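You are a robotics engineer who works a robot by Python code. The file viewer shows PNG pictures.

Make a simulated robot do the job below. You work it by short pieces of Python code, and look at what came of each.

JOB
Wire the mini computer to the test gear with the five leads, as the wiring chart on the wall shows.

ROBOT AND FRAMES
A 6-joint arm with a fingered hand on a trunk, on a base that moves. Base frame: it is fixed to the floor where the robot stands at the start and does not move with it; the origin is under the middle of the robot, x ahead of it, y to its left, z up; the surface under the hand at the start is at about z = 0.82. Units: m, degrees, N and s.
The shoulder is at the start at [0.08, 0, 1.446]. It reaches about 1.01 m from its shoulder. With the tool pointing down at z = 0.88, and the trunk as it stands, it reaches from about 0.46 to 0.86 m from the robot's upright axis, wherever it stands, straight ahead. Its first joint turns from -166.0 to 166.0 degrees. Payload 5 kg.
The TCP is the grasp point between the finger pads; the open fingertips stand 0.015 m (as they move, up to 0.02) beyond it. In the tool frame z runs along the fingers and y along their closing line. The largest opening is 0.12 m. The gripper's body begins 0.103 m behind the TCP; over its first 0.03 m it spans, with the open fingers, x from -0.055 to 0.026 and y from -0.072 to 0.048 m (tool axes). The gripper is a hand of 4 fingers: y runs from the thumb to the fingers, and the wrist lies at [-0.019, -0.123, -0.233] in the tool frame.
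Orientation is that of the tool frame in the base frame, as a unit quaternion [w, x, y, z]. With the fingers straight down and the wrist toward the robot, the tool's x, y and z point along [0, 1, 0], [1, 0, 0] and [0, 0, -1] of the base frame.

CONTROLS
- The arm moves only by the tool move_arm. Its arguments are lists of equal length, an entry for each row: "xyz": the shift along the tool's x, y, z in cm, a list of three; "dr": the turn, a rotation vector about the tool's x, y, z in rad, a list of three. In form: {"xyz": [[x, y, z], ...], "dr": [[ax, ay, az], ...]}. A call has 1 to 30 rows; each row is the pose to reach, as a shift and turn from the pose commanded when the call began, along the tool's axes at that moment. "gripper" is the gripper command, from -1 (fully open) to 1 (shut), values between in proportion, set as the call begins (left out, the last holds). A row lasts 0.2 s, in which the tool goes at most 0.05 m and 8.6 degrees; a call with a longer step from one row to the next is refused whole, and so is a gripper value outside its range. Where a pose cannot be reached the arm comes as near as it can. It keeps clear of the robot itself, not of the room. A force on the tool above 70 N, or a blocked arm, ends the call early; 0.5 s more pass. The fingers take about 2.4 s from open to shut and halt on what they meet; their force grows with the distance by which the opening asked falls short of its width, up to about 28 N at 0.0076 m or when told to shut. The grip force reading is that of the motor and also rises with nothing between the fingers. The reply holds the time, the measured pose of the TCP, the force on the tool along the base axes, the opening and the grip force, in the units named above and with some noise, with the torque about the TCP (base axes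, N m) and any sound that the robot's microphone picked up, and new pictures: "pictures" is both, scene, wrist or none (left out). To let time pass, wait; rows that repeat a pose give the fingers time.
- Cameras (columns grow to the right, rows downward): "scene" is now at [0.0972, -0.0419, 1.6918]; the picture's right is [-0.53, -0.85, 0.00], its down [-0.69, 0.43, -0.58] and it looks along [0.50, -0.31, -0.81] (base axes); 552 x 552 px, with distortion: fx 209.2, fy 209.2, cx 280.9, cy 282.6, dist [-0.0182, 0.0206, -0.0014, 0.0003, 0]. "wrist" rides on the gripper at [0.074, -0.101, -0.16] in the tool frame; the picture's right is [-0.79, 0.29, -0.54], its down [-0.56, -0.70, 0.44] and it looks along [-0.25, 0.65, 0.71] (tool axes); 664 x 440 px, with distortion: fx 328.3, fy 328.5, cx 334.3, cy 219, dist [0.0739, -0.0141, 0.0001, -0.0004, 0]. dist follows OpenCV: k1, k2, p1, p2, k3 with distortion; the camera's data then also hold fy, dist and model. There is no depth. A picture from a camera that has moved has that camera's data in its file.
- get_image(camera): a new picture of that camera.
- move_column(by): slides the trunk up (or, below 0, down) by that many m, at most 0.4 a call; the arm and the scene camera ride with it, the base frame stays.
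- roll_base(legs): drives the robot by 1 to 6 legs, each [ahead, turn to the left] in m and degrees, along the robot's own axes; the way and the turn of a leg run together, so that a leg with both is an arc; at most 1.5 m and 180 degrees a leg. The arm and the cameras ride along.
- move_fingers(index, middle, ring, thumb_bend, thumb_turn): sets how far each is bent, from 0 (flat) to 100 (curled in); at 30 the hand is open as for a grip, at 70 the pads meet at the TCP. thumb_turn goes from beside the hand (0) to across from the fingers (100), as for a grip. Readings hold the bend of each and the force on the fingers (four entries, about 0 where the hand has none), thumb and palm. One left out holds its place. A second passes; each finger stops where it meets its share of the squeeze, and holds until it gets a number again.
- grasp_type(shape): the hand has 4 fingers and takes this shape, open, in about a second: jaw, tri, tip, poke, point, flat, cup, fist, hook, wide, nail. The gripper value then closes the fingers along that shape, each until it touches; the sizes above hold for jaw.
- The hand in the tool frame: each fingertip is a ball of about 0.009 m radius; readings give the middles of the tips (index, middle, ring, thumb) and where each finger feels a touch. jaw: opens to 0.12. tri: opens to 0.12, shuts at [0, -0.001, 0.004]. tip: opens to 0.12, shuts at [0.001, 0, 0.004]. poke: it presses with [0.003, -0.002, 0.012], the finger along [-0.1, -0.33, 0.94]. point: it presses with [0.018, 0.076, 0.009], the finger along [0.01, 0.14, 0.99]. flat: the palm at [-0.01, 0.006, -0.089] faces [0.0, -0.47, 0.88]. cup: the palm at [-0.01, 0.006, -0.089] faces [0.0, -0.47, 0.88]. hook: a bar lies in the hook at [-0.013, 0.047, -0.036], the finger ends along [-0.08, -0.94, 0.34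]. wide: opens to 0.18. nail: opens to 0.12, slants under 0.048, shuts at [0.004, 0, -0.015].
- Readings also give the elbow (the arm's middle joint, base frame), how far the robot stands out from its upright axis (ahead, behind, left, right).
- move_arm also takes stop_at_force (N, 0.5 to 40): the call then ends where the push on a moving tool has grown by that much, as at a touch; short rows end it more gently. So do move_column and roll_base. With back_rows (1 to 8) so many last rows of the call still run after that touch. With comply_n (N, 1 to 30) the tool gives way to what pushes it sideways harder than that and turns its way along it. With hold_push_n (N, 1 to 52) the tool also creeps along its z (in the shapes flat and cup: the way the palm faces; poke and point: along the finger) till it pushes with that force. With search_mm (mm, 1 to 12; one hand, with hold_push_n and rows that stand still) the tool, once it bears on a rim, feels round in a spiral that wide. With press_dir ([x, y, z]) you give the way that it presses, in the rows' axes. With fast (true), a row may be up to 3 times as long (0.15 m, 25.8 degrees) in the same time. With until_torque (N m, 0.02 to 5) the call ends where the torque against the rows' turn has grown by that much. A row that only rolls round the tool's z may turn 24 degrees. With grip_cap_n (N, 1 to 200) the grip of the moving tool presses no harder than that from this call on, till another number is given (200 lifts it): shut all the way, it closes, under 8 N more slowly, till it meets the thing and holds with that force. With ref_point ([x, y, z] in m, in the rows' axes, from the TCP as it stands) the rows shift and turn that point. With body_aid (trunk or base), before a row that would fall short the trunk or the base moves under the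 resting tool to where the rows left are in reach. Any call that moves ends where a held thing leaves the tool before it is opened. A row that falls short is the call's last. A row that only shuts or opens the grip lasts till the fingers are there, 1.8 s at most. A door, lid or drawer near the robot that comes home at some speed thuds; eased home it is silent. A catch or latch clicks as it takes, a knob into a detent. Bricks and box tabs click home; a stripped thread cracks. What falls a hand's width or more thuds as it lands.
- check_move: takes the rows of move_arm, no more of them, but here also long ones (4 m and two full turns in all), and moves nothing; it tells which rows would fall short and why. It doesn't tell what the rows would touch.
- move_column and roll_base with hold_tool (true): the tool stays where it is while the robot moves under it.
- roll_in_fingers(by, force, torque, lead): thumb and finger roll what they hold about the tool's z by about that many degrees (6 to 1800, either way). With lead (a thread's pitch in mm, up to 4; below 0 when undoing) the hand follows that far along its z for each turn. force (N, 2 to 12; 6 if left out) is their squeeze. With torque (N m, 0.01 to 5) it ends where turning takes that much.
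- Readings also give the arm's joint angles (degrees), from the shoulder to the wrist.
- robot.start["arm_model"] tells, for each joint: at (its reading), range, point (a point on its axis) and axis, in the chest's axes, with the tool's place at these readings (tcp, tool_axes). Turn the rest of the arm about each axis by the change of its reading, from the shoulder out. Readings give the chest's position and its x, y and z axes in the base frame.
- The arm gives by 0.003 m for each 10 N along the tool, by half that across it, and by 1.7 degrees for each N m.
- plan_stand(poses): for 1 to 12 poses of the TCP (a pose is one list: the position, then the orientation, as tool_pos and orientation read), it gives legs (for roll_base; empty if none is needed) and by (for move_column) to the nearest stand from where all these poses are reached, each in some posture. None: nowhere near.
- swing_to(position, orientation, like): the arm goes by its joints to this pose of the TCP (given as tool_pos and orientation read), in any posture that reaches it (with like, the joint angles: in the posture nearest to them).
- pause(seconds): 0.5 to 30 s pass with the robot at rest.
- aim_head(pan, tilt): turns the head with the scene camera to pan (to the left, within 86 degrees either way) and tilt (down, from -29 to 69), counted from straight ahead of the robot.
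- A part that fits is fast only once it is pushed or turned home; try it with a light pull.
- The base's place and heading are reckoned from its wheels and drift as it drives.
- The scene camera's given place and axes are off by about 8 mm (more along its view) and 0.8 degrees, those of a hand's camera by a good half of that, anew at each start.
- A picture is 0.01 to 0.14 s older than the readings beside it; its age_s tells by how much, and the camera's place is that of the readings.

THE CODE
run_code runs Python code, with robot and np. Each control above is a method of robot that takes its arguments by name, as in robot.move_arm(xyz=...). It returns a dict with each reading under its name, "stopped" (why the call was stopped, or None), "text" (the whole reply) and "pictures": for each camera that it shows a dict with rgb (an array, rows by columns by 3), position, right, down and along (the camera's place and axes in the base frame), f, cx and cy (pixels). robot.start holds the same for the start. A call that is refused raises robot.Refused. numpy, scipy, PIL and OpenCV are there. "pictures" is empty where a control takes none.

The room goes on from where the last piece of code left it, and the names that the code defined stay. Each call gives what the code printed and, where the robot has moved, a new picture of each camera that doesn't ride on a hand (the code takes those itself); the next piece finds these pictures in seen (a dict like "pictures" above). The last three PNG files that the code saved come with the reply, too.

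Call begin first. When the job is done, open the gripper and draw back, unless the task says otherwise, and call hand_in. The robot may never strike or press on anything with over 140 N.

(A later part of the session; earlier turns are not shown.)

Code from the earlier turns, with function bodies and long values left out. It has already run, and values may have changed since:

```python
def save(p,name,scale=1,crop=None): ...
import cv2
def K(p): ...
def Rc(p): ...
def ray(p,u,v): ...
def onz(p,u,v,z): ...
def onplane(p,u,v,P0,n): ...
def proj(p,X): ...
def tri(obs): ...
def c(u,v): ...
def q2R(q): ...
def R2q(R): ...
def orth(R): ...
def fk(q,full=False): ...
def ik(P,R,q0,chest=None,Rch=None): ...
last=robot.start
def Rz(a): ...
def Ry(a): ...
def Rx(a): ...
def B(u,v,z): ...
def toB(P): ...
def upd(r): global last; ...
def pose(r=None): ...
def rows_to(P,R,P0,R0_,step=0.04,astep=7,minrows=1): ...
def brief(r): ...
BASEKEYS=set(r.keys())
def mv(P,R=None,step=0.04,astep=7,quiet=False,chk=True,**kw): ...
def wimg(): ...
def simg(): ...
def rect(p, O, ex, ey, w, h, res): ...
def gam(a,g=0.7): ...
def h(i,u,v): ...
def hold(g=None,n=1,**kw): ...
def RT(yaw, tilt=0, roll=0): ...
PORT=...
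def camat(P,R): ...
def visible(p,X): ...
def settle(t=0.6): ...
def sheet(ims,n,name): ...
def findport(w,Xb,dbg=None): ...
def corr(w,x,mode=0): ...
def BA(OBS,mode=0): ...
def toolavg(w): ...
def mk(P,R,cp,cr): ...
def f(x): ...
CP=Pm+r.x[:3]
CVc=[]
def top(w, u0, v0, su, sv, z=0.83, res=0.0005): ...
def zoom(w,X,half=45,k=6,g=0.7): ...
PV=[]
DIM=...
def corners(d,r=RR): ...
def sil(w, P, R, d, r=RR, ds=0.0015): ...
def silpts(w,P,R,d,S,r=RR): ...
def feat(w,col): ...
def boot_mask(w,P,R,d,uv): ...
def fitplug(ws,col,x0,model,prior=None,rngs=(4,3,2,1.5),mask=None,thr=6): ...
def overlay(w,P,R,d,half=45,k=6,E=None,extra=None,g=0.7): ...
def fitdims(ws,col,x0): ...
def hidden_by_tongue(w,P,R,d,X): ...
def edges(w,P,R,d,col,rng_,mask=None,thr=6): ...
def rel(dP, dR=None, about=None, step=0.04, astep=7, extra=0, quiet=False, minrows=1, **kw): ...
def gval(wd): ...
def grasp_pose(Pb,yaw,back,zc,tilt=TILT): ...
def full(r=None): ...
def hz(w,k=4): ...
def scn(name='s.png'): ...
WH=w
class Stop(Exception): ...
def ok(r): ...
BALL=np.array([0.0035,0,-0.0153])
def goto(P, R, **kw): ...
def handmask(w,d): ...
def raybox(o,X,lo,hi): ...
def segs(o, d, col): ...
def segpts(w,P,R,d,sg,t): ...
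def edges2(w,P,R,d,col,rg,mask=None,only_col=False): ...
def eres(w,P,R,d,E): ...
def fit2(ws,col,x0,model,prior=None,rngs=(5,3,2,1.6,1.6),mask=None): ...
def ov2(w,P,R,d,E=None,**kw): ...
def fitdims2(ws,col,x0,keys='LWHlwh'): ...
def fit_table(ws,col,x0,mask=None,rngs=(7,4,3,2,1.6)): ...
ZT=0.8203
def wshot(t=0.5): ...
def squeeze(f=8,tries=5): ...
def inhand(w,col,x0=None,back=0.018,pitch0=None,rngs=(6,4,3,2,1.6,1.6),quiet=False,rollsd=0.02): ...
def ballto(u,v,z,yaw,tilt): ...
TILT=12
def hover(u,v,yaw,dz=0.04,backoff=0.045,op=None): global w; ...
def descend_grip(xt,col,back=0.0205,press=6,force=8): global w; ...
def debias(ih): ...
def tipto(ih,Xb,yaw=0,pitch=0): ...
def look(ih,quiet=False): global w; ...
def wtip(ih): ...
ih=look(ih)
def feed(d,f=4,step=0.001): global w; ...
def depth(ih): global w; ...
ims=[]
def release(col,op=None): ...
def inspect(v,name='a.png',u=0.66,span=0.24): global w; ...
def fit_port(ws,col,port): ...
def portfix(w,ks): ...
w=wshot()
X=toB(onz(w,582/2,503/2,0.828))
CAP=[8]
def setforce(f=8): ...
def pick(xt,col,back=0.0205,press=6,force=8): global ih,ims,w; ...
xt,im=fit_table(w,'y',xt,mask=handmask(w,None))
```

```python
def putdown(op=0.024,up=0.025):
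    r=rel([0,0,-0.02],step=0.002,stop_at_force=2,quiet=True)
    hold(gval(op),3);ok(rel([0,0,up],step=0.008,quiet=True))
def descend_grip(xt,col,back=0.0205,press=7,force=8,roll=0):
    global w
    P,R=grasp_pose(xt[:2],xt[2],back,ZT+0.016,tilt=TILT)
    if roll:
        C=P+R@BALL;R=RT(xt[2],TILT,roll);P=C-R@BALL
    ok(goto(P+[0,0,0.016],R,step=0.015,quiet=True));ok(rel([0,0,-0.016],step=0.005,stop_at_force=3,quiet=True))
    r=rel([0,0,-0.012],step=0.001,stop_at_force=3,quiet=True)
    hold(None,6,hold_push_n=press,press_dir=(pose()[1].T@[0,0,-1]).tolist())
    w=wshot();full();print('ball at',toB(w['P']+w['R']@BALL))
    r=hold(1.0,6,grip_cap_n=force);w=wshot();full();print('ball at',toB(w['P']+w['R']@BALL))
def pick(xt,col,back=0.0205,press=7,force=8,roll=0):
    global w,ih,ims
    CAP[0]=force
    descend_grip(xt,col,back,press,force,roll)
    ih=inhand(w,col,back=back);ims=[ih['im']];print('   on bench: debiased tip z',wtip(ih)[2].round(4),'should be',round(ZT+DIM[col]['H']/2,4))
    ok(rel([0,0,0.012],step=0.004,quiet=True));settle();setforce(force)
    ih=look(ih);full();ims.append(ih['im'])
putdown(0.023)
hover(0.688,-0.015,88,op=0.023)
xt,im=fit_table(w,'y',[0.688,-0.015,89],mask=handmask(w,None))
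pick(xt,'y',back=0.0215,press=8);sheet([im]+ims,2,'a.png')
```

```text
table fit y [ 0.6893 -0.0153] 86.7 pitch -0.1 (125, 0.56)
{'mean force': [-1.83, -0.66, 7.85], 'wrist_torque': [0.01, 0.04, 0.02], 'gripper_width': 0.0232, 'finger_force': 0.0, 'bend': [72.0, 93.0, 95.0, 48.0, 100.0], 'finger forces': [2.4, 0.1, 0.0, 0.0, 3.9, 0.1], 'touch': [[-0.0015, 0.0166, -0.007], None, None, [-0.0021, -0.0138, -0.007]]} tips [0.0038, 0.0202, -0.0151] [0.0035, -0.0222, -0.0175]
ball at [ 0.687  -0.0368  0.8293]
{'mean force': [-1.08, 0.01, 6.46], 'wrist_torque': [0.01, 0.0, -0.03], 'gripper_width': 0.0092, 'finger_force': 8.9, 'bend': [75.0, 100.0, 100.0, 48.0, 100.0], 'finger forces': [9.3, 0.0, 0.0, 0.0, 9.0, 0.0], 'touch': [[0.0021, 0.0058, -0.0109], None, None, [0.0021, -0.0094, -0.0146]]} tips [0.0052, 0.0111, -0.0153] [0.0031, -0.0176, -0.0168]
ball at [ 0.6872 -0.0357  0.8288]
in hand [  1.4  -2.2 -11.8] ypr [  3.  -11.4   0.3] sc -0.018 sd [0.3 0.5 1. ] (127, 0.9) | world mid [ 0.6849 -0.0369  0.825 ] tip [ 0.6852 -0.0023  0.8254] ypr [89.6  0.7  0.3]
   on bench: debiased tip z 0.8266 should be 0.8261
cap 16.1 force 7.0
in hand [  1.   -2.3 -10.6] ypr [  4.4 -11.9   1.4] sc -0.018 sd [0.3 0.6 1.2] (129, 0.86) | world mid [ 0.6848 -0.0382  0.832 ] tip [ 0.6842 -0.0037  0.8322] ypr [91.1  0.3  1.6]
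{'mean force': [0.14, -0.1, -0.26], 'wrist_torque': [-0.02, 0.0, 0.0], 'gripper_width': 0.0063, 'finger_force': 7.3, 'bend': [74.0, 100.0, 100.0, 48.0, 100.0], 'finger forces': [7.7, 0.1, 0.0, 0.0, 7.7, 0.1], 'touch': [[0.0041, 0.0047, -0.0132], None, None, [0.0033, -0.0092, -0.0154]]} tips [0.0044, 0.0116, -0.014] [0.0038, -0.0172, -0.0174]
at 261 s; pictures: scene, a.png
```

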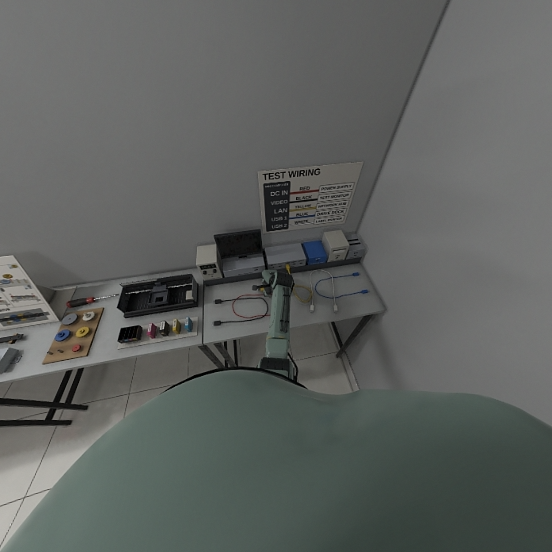

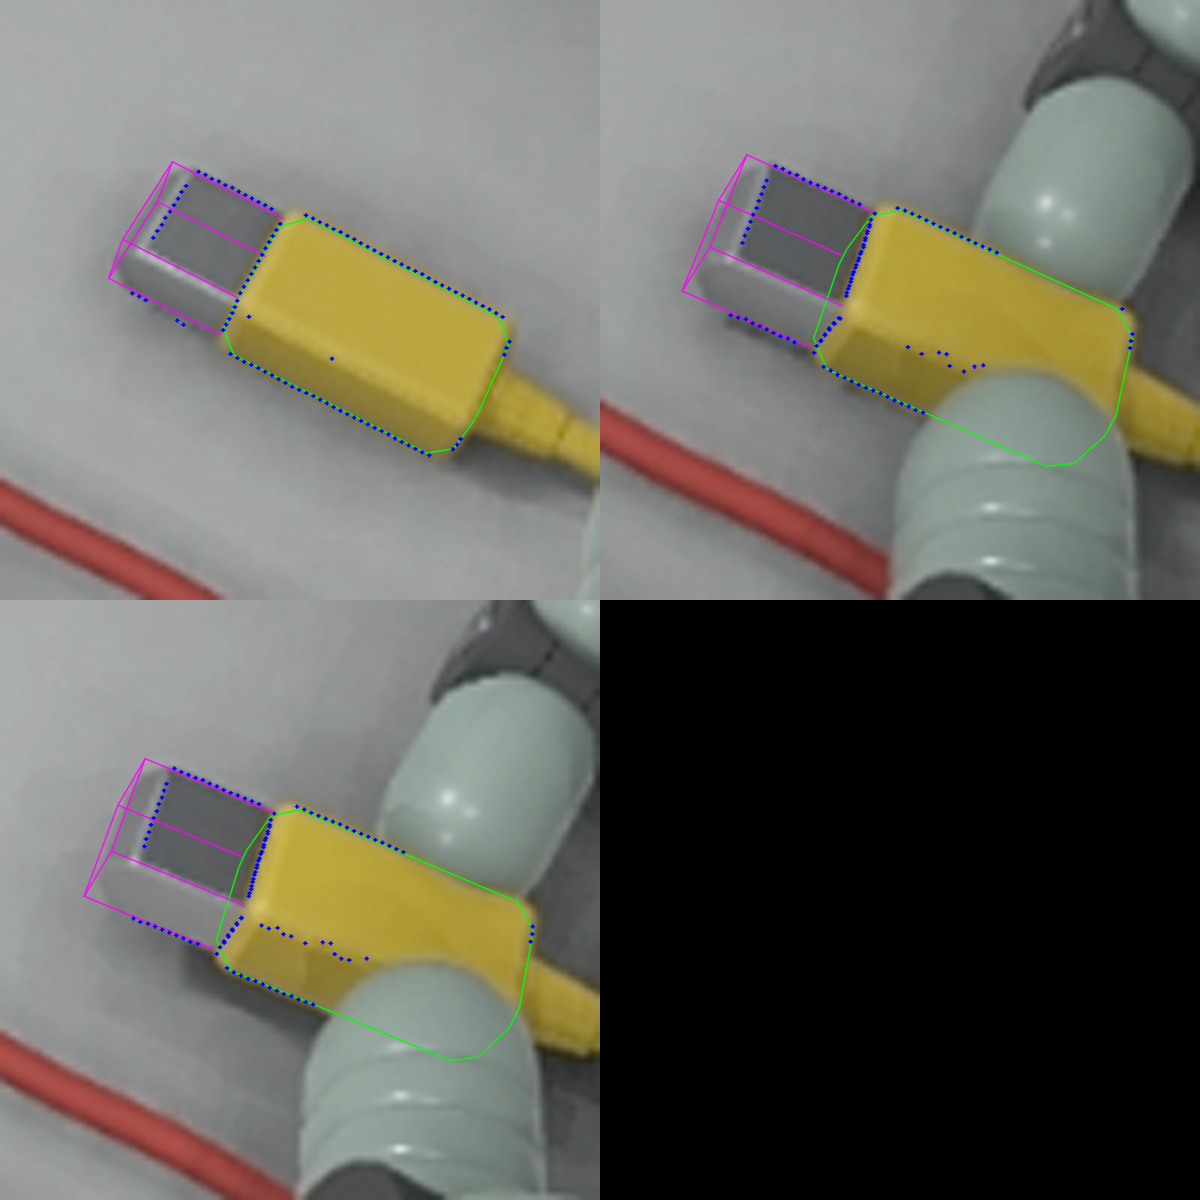

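```python
w=wshot(3);ih=inhand(w,'y',ih['x'],back=ih['back']);ims=[]
ok(rel(B(-0.025,0,0.02),step=0.012,quiet=True))
ok(mv(*tipto(ih,[0.60,-0.05,0.875],75),step=0.02,astep=6,quiet=True))
ih=look(ih)
ok(mv(*tipto(ih,[0.57,-0.18,0.89],40),step=0.025,astep=6,quiet=True))
ok(mv(*tipto(ih,[0.62,-0.31,0.895],5),step=0.025,astep=6,quiet=True))
ih=look(ih);ims.append(ih['im']);print(portfix(w,['usb1','usb2','hub','prn','dock']))
ok(mv(*tipto(ih,[0.67,-0.318,0.895],0),step=0.025,astep=6,quiet=True))
ih=look(ih);ims.append(ih['im']);print(portfix(w,['usb1','usb2','hub','prn','dock']))
sheet(ims,2,'a.png');save(w,'b.png',2);s=scn()
```

```text
in hand [  0.8  -2.1 -10.3] ypr [  4.2 -11.9   1.7] sc -0.02 sd [0.3 0.6 1.3] (123, 0.77) | world mid [ 0.685  -0.0383  0.8317] tip [ 0.6844 -0.0037  0.8318] ypr [90.9  0.2  2. ]
in hand [  1.6  -2.6 -11.2] ypr [  7.3 -10.5   1.4] sc -0.014 sd [0.4 0.6 1.1] (124, 0.6) | world mid [ 0.592  -0.082   0.8749] tip [ 0.5998 -0.0484  0.8744] ypr [77.  -0.8 -0.7]
in hand [  0.7  -2.1 -10.3] ypr [  5.2 -11.    2.5] sc -0.018 sd [0.4 0.7 1.5] (95, 0.78) | world mid [ 0.5837 -0.3147  0.894 ] tip [ 0.6182 -0.3138  0.8926] ypr [ 1.6 -2.4  1.3]
{'prn': array([0.7, 0.4])}
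in hand [  0.7  -2.1 -10.3] ypr [  5.6 -11.5   1. ] sc -0.014 sd [0.4 0.6 1.1] (106, 0.96) | world mid [ 0.636  -0.3186  0.8941] tip [ 0.6705 -0.3194  0.8925] ypr [-1.3 -2.7 -1.5]
{'hub': array([-0.5,  0.7]), 'prn': array([0.8, 0.7]), 'dock': array([-0.9,  1. ])}
at 274 s; pictures: scene, a.png, b.png, s.png
```

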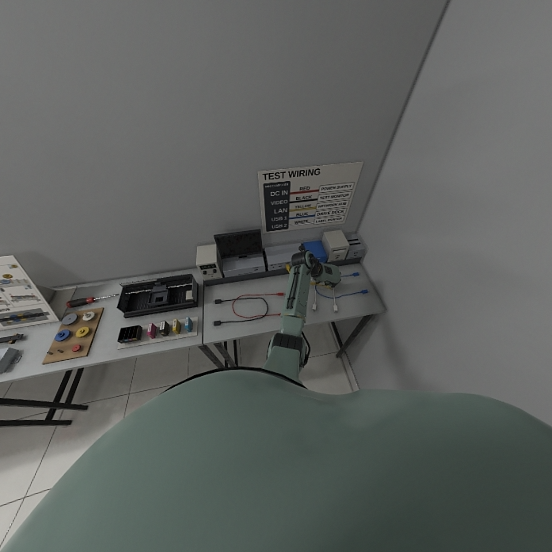

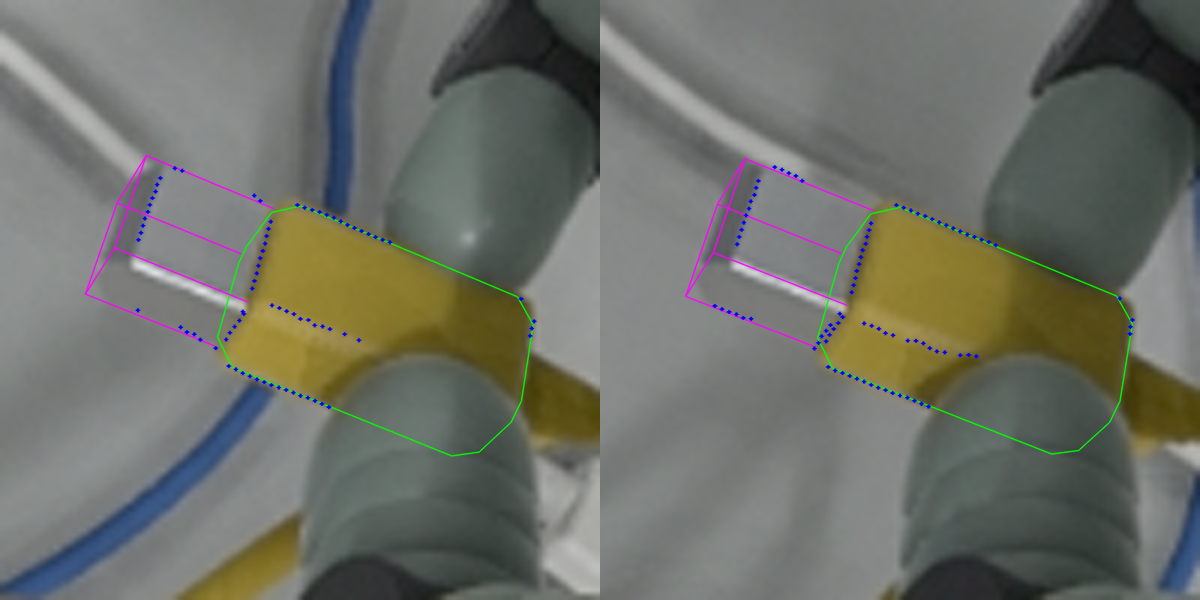

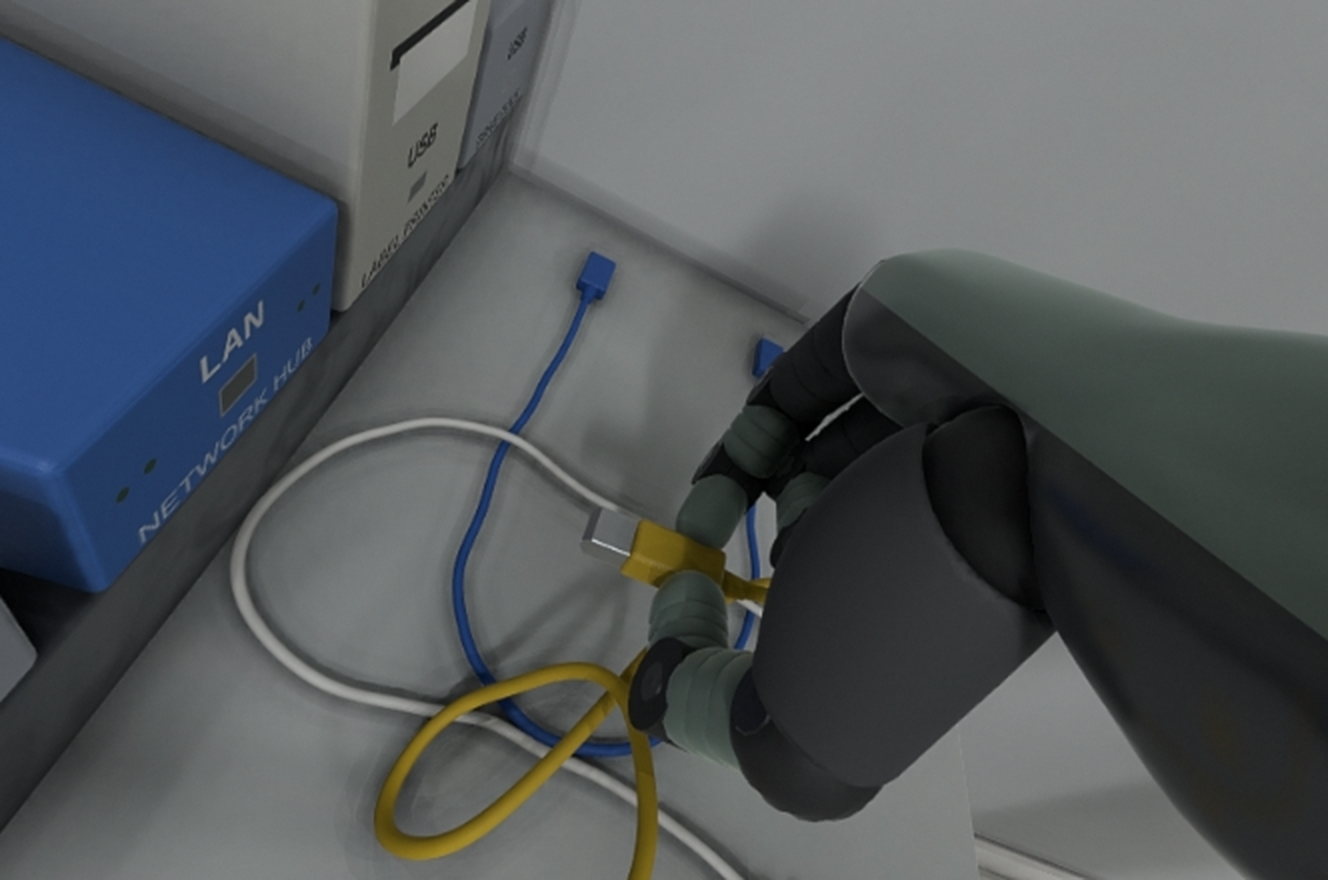

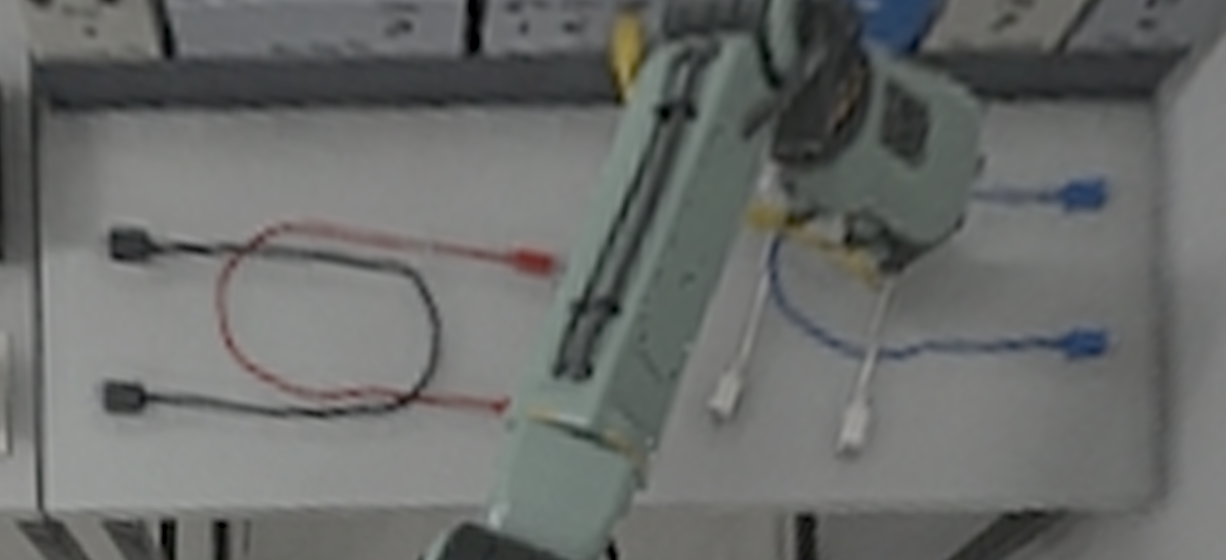

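```python
HEARD=[]
def feed(d,f=4,step=0.001,dv=0,dz=0):
    global w
    r=rel(B(d,dv,dz),step=step,stop_at_force=f,quiet=True);w=wshot()
    ex=[l for l in r['text'].split('\n')+last['text'].split('\n') if l.split(':')[0] not in BASEKEYS and not l.startswith(('touch','joints allow'))]
    r['snap']=any('heard' in l for l in ex);HEARD.extend(l for l in ex if 'heard' in l)
    r['F']=toB(last['mean force'])
    print('feed',round(d*1000,1),'F',r['F'].round(1),'T',toB(last['wrist_torque']).round(2),'ff',last['finger forces'],'tip',((wtip(ih)-PORT[CUR])*1000).round(1),[e[:60] for e in ex]);return r
def align(port,pitch=1,gap=0.004):
    global ih,CUR,ims,w
    CUR=port;X=PORT[port]
    P,R=tipto(ih,X-[gap+0.012,0,0],pitch=pitch);q,e=ik(P+B(gap+0.027,0,0),R,last['joint angles']);print('final q',q.round(0),round(e,1),'final cam',toB(P+R@CP)+[gap+0.012+DIM[ih['col']]['l'],0,0])
    if e>1: raise Stop('reach')
    ok(goto(P,R,step=0.01,stop_at_force=4,quiet=True));ih=look(ih)
    ok(goto(*tipto(ih,X-[gap,0,0],pitch=pitch),step=0.004,stop_at_force=3,quiet=True));w=wshot()
    e=X-wtip(ih);print('tip err',(-e*1000).round(1))
    if np.abs(e[1:]).max()>0.0007:
        ok(rel(B(0,e[1]*.8,e[2]*.8),quiet=True));w=wshot();print('tip err',((wtip(ih)-X)*1000).round(1))
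    ims=[cv2.resize(ih['im'],(600,520))]
def start_in(gap=0.004,depth=0.006):
    r=feed(gap,3);ims.append(hz(w))
    if r['stopped']: return False
    for i in range(2):
        r=feed(depth/2,3.5);ims.append(hz(w))
        if r['stopped'] or r['F'][0]<-5: return False
    return True
def home(fmax=16,cap=18,n=8):
    hold(1.0,2,grip_cap_n=cap);snapped=False
    for i in range(n):
        r=feed(0.002,6)
        if r['snap']: snapped=True;break
        if r['F'][0]<-fmax or abs(toB(last['wrist_torque'])[1])>0.6: break
    if snapped and r['F'][0]>-11: feed(0.0015,6)
    ims.append(hz(w));return snapped
PORT['hub']=np.array([0.7626,-0.3182,0.895]);PORT['prn']=np.array([0.7626,-0.4210,0.895]);PORT['psu']=np.array([0.7626,0.2012,0.895])
align('hub')
if start_in(): print('snap',home())
sheet(ims,2,'a.png')
```

```text
final q [ 41.  49.   0.  30. -39. -66.  93.] 0.0 final cam [ 0.8005 -0.2205  1.0531]
in hand [  0.3  -1.7 -10.1] ypr [  5.6 -13.1   0.6] sc -0.012 sd [0.4 0.7 1.1] (110, 0.93) | world mid [ 0.7126 -0.3168  0.8946] tip [ 0.747  -0.3176  0.893 ] ypr [-1.3 -2.7 -0.3]
tip err [-5.1 -0.7 -0.1]
feed 4.0 F [0.1 0.1 0.1] T [-0.01  0.02  0.  ] ff [8.2, 0.0, 0.0, 0.0, 8.2, 0.0] tip [-0.7 -2.1  0. ] []
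feed 3.0 F [-0.7  0.3  0.1] T [-0.01 -0.02 -0.01] ff [7.7, 0.1, 0.0, 0.0, 7.9, 0.0] tip [ 1.5 -2.   1. ] []
feed 3.0 F [-3.5  0.6  0.4] T [-0.08 -0.04  0.01] ff [14.8, 0.0, 0.0, 0.1, 15.5, 0.0] tip [ 4.1 -0.9  0. ] []
feed 2.0 F [-5.9  0.4  0.5] T [-0.04 -0.08  0.03] ff [16.9, 0.0, 0.0, 0.1, 17.2, 0.1] tip [ 5.1 -0.9  0.2] []
feed 2.0 F [-6.4  0.7  0.5] T [-0.06 -0.11  0.03] ff [16.6, 0.0, 0.0, 0.0, 17.5, 0.0] tip [ 8.  -0.8 -0.5] []
feed 2.0 F [-8.8  0.5  0.1] T [-0.04 -0.15  0.06] ff [16.5, 0.0, 0.0, 0.1, 17.5, 0.1] tip [ 8.5 -1.  -0.4] []
feed 2.0 F [-11.2   1.    0.3] T [-0.03 -0.19  0.08] ff [16.5, 0.0, 0.0, 0.0, 18.0, 0.0] tip [ 9.1 -1.  -0.6] []
feed 2.0 F [-13.3   2.4   0.8] T [-0.02 -0.19  0.11] ff [16.5, 0.1, 0.1, 0.0, 19.2, 0.0] tip [10.  -0.8 -0.9] []
feed 2.0 F [-10.5   1.7   0.6] T [-0.02 -0.14  0.04] ff [16.5, 0.1, 0.1, 0.0, 18.8, 0.0] tip [13.8 -1.8 -0.6] ['heard: snap']
feed 1.5 F [-11.1   1.8   0.7] T [-0.04 -0.15  0.04] ff [16.5, 0.0, 0.0, 0.1, 18.6, 0.0] tip [14.2 -1.5 -0.6] []
snap True
at 294 s; pictures: scene, a.png
```

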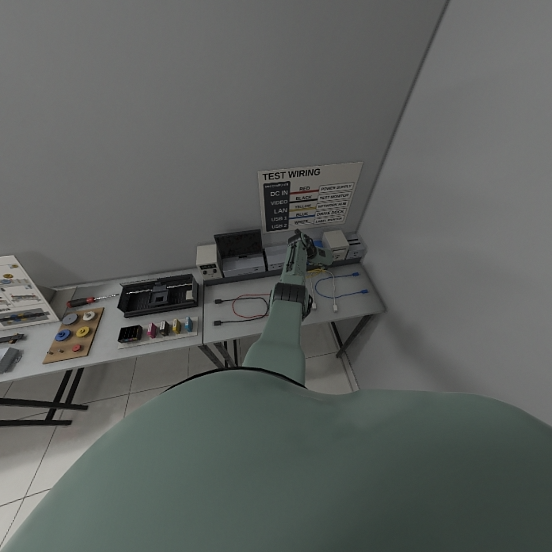

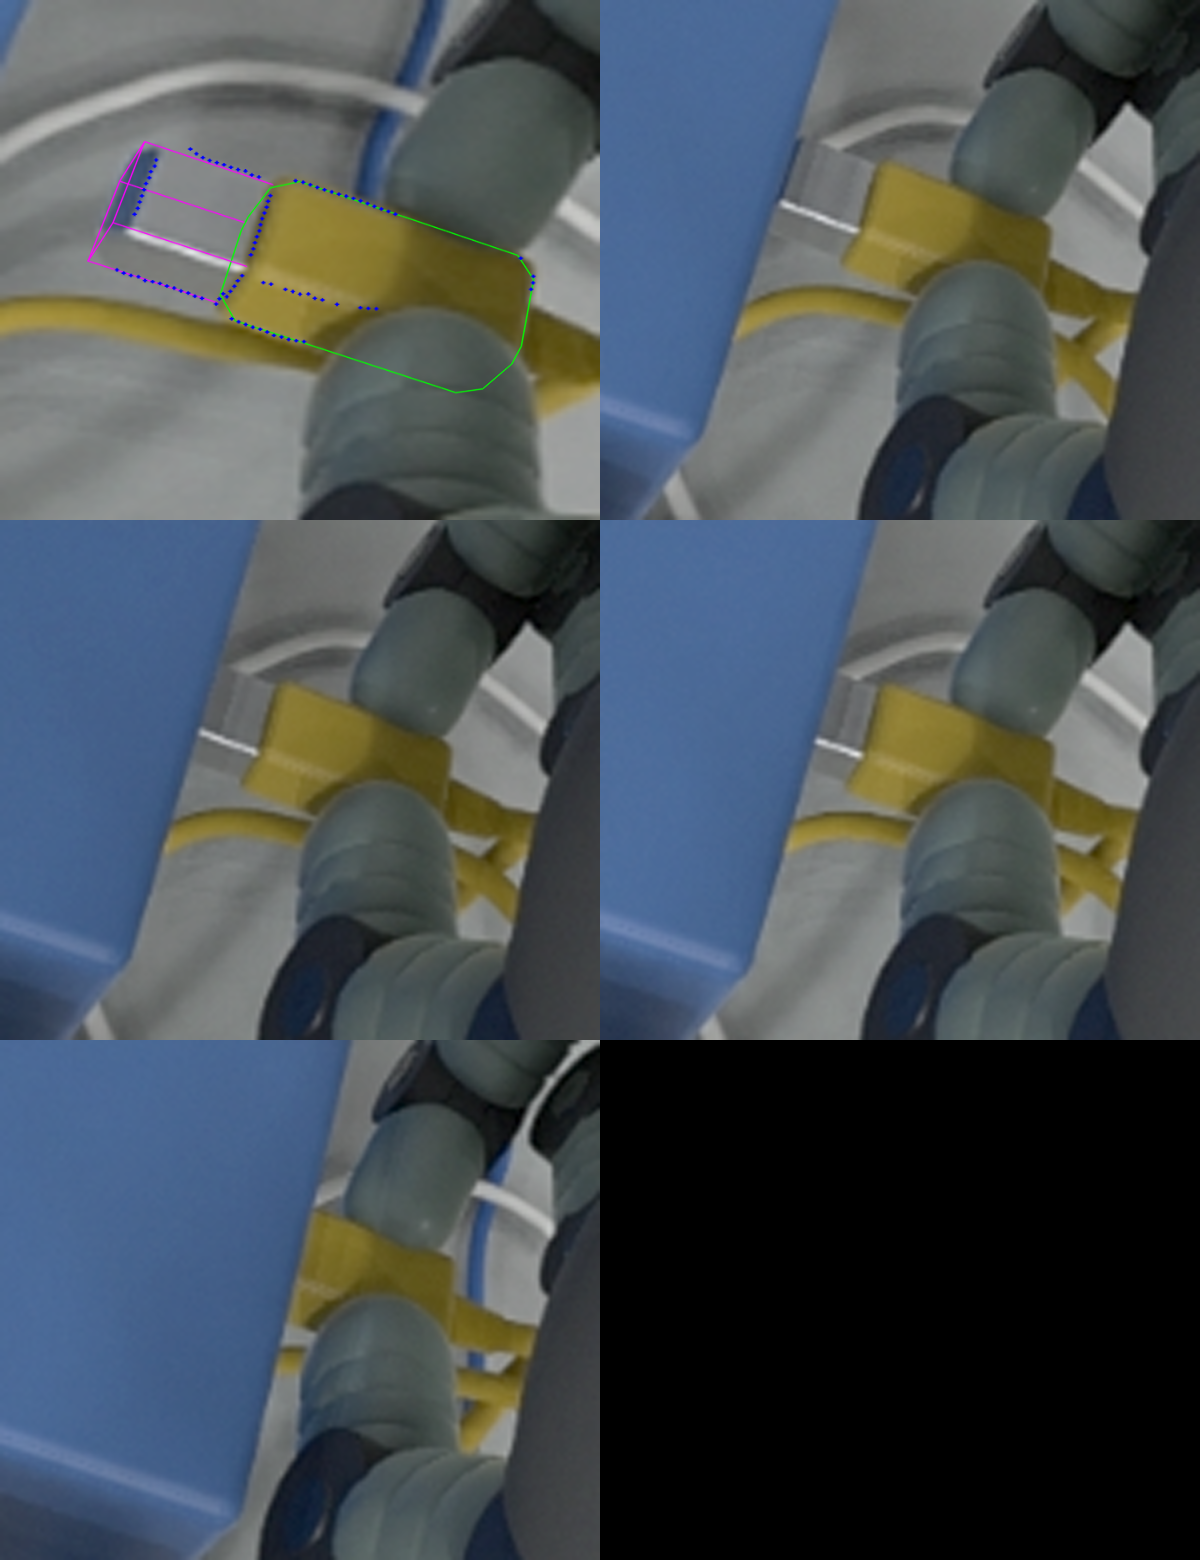

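```python
def unload(target=2.0):
    for i in range(6):
        F=toB(last['mean force'])[0]
        if F>target-0.8: break
        feed(-min(0.004,max(0.001,(target-F)*0.00045)),20)
def letgo(col,op=None):
    release(col,op);ok(rel(B(-0.015,0,0.035),step=0.01,stop_at_force=4,quiet=True))
unload();letgo('y')
inspect(-0.25,'a.png');sheet([fit_port([w],'y','lan'),fit_port([w],'y','hub')],2,'b.png')
print(portfix(w,['vid','usb1','usb2','prn','dock']))
ok(mv(*ballto(0.62,0.12,0.90,80,12),quiet=True));s=scn()
```

```text
feed -4.0 F [-4.3  1.5 -0.9] T [-0.02 -0.08  0.04] ff [16.7, 0.0, 0.0, 0.0, 18.2, 0.0] tip [13.4 -1.3 -0.2] []
feed -2.8 F [ 2.   1.6 -1.4] T [-0.08  0.03  0.09] ff [16.5, 0.1, 0.0, 0.1, 18.5, 0.1] tip [12.5 -0.4 -0.9] []
{'mean force': [0.46, 0.56, -0.24], 'wrist_torque': [0.02, -0.01, -0.03], 'gripper_width': 0.0219, 'finger_force': 0.0, 'bend': [72.0, 93.0, 95.0, 48.0, 100.0], 'finger forces': [0.0, 0.0, 0.0, 0.0, 0.1, 0.1]} tips [0.0043, 0.0194, -0.0131] [0.0029, -0.0199, -0.0169]
lan gap mm 2.1 [0.1 4.3] [ 1.  -6.   0.7] (117, 0.95)
hub gap mm -0.6 [0.5 0.3] [ 0.2 -1.2  1.9] (72, 0.54)
{'usb1': array([0.7, 2. ]), 'usb2': array([1.2, 2.1]), 'prn': array([1.8, 1. ])}
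at 306 s; pictures: scene, a.png, b.png, s.png
```

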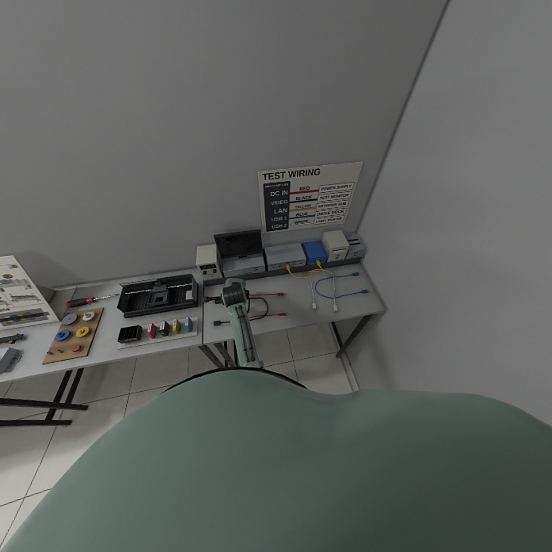

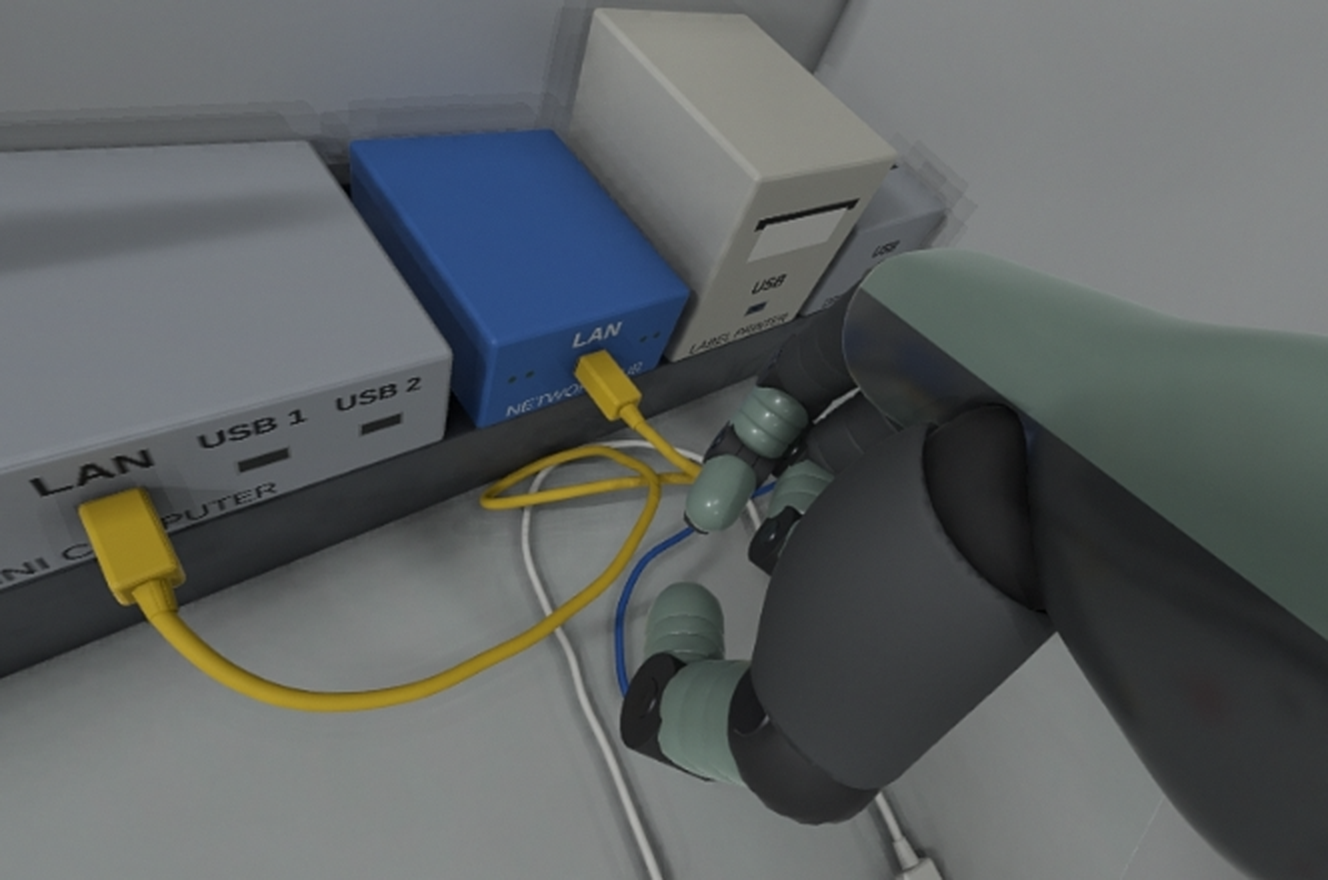

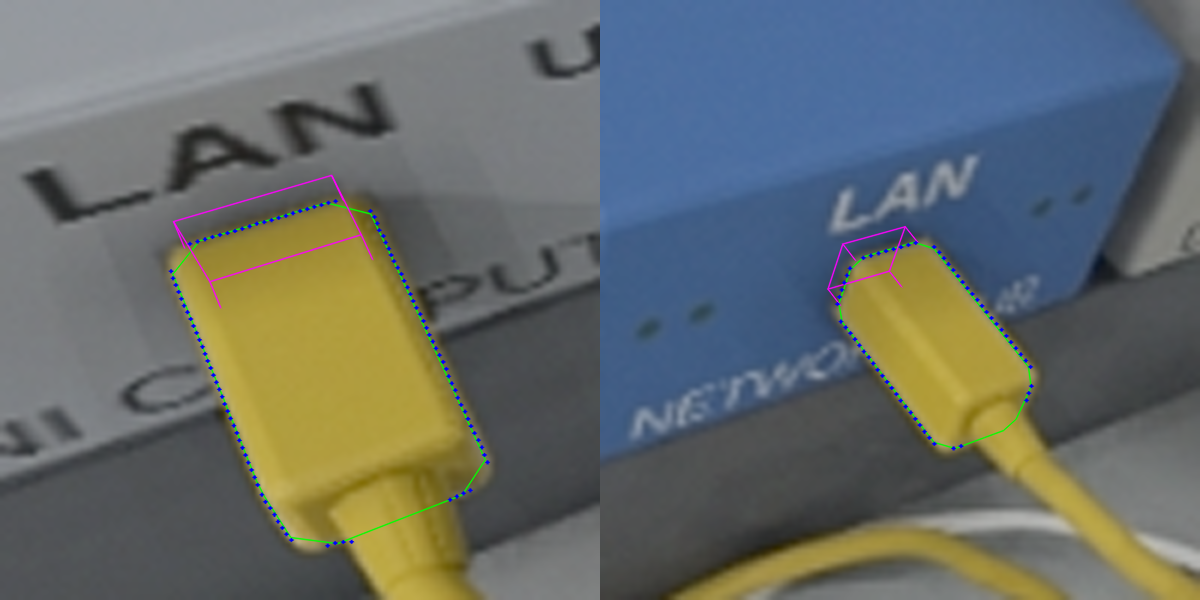

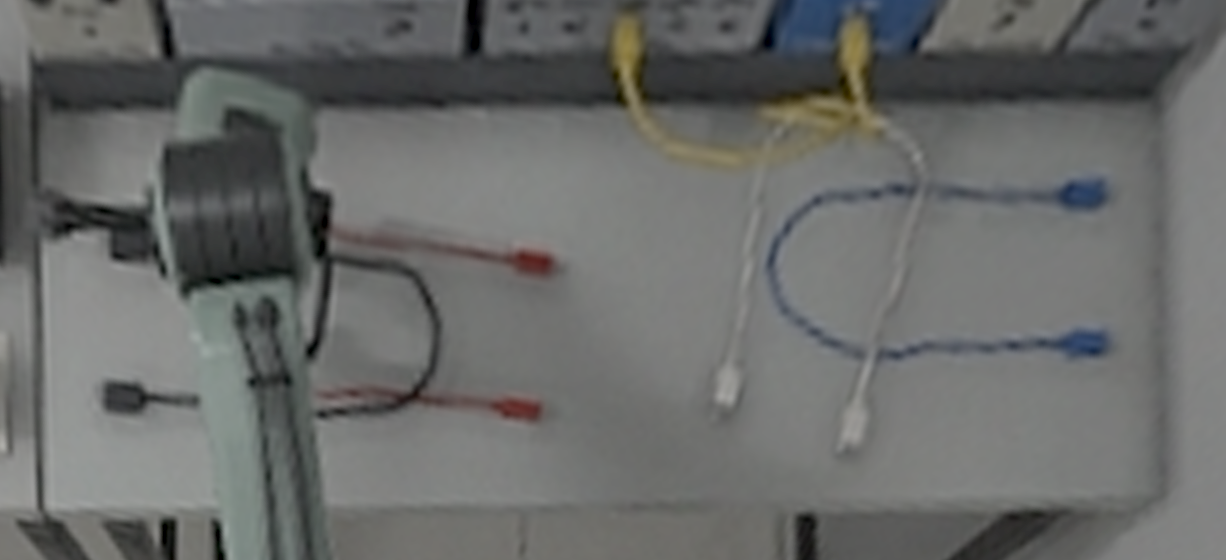

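```python
ok(mv(*ballto(0.66,0.13,0.92,50,20),quiet=True));wa=wshot()
ok(mv(*ballto(0.67,0.10,0.90,100,25),quiet=True));wb=wshot()
print(portfix(wa,['psu','mvid']),portfix(wb,['psu','mvid']))
sheet([gam(rect(v,B(0.7626,0.27,1.0),B(0,-1,0),[0,0,-1],0.14,0.14,0.00025)) for v in (wa,wb)],2,'a.png')
for v in (wa,wb): print(toB(v['position']))
ok(mv(*ballto(0.60,-0.10,0.90,30,15),quiet=True));w=wshot();save(w,'b.png',2)
```

```text
{'psu': array([-0.1, -1.5])} {'psu': array([ 0.1, -0.2])}
[0.595  0.2116 1.0777]
[0.5688 0.0854 1.0636]
at 313 s; pictures: scene, a.png, b.png
```

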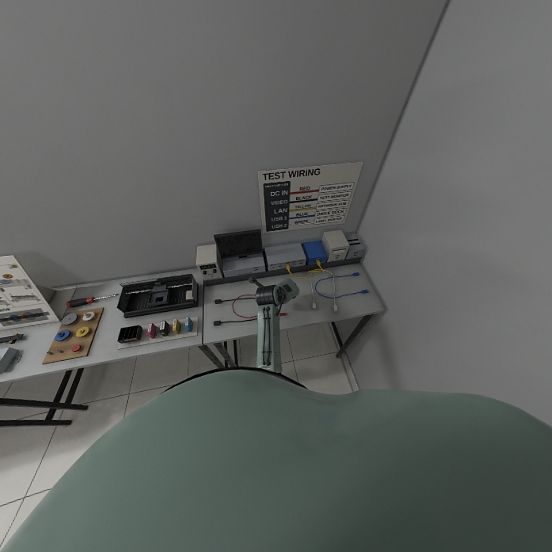

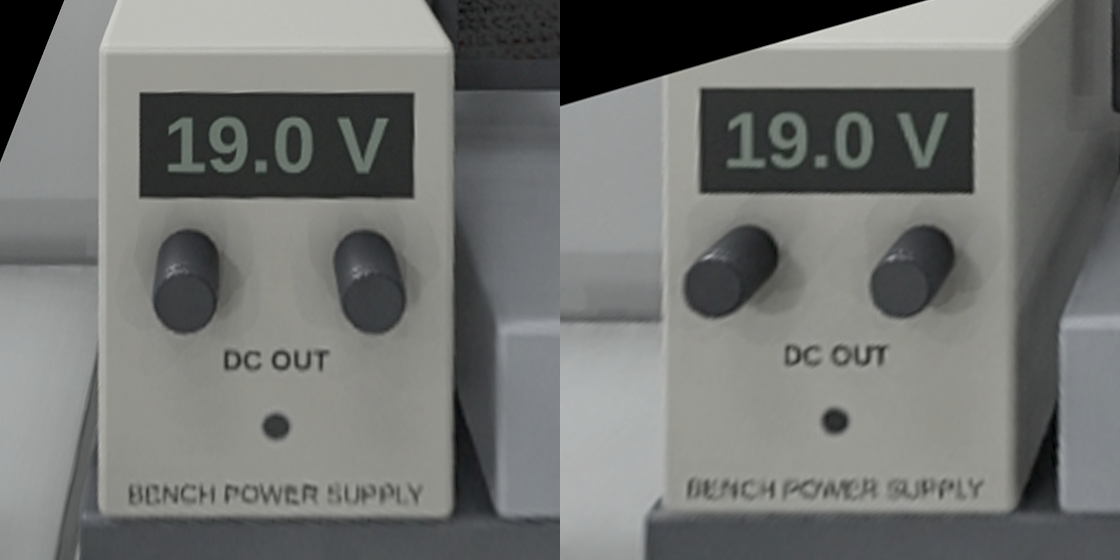

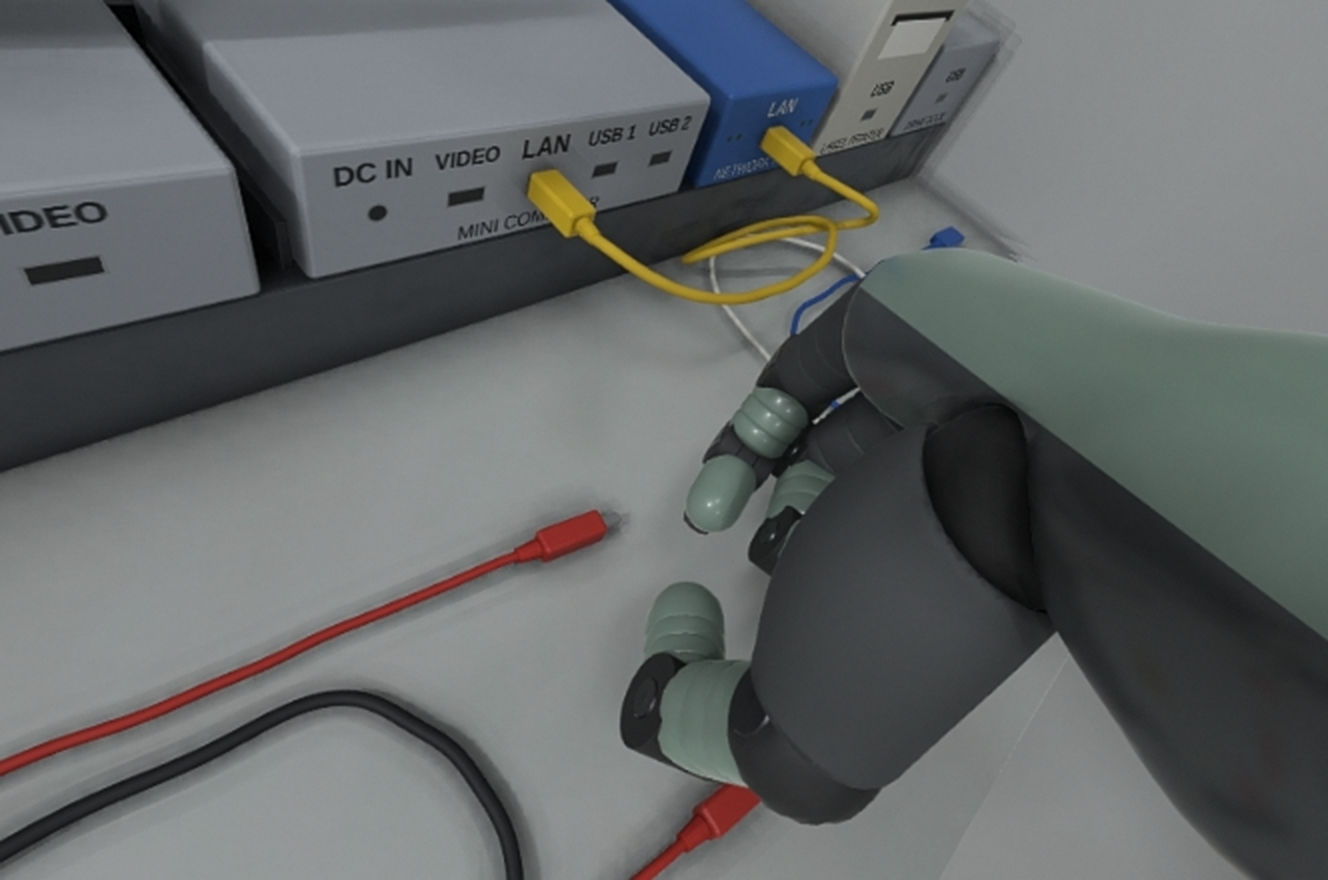

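```python
x,dd,ims=fitdims2([CVc[i] for i in (2,3,4,5,10,12)],'r',[0.6453,-0.1229,0.8257,-97.5],keys='LWH');sheet(ims,3,'a.png');DIM['r'].update(dd)
xr1,im=fit_table(w,'r',[0.644,-0.123,-98],mask=handmask(w,None))
xr2,im2=fit_table(CVc[1],'r',[0.536,-0.111,-97]);sheet([im,im2],2,'b.png')
for (u,v) in [(0.646,-0.105),(0.538,-0.093)]:
    for yaw,t in [(82,0),(110,0),(140,0),(160,0),(-40,12),(-25,12)]:
        q,e=ik(*ballto(u,v,0.829,yaw,t),[30,20,0,80,0,-70,90-yaw]);print(u,yaw,q.round(0),round(e,1))
```

```text
r [ 0.6455 -0.1229  0.8258 -1.6979] {'L': np.float64(27.28), 'W': np.float64(10.32), 'H': np.float64(10.85)} [0.1  0.06 0.25] (588, 0.95)
table fit r [ 0.6436 -0.1218] -100.3 pitch -0.2 (90, 0.54)
table fit r [ 0.5371 -0.0802] -89.4 pitch 0.1 (41, 4.45)
0.646 82 [ 39.  13.   0.  82.   7. -58. -11.] 0.0
0.646 110 [ 45.  18.   0.  74.  27. -66. -48.] 0.0
0.646 140 [ 47.  28.   0.  58.  36. -78. -81.] 0.0
0.646 160 [  47.   38.    0.   41.   37.  -84. -101.] 0.0
0.646 -40 [ 21.  36.   0.  42. -35. -96. 136.] 0.0
0.646 -25 [ 21.  28.   0.  57. -38. -92. 121.] 0.0
0.538 82 [ 42.  -3.   0. 101.   9. -62. -14.] 0.0
0.538 110 [ 49.   3.   0.  94.  28. -73. -50.] 0.0
0.538 140 [ 51.  12.   0.  83.  36. -88. -79.] 0.0
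0.538 160 [ 51.  18.   0.  74.  37. -97. -96.] 0.0
0.538 -40 [  20.   16.    0.   76.  -36. -108.  130.] 0.0
0.538 -25 [  19.   11.    0.   83.  -38. -100.  116.] 0.0
at 313 s; pictures: a.png, b.png
```

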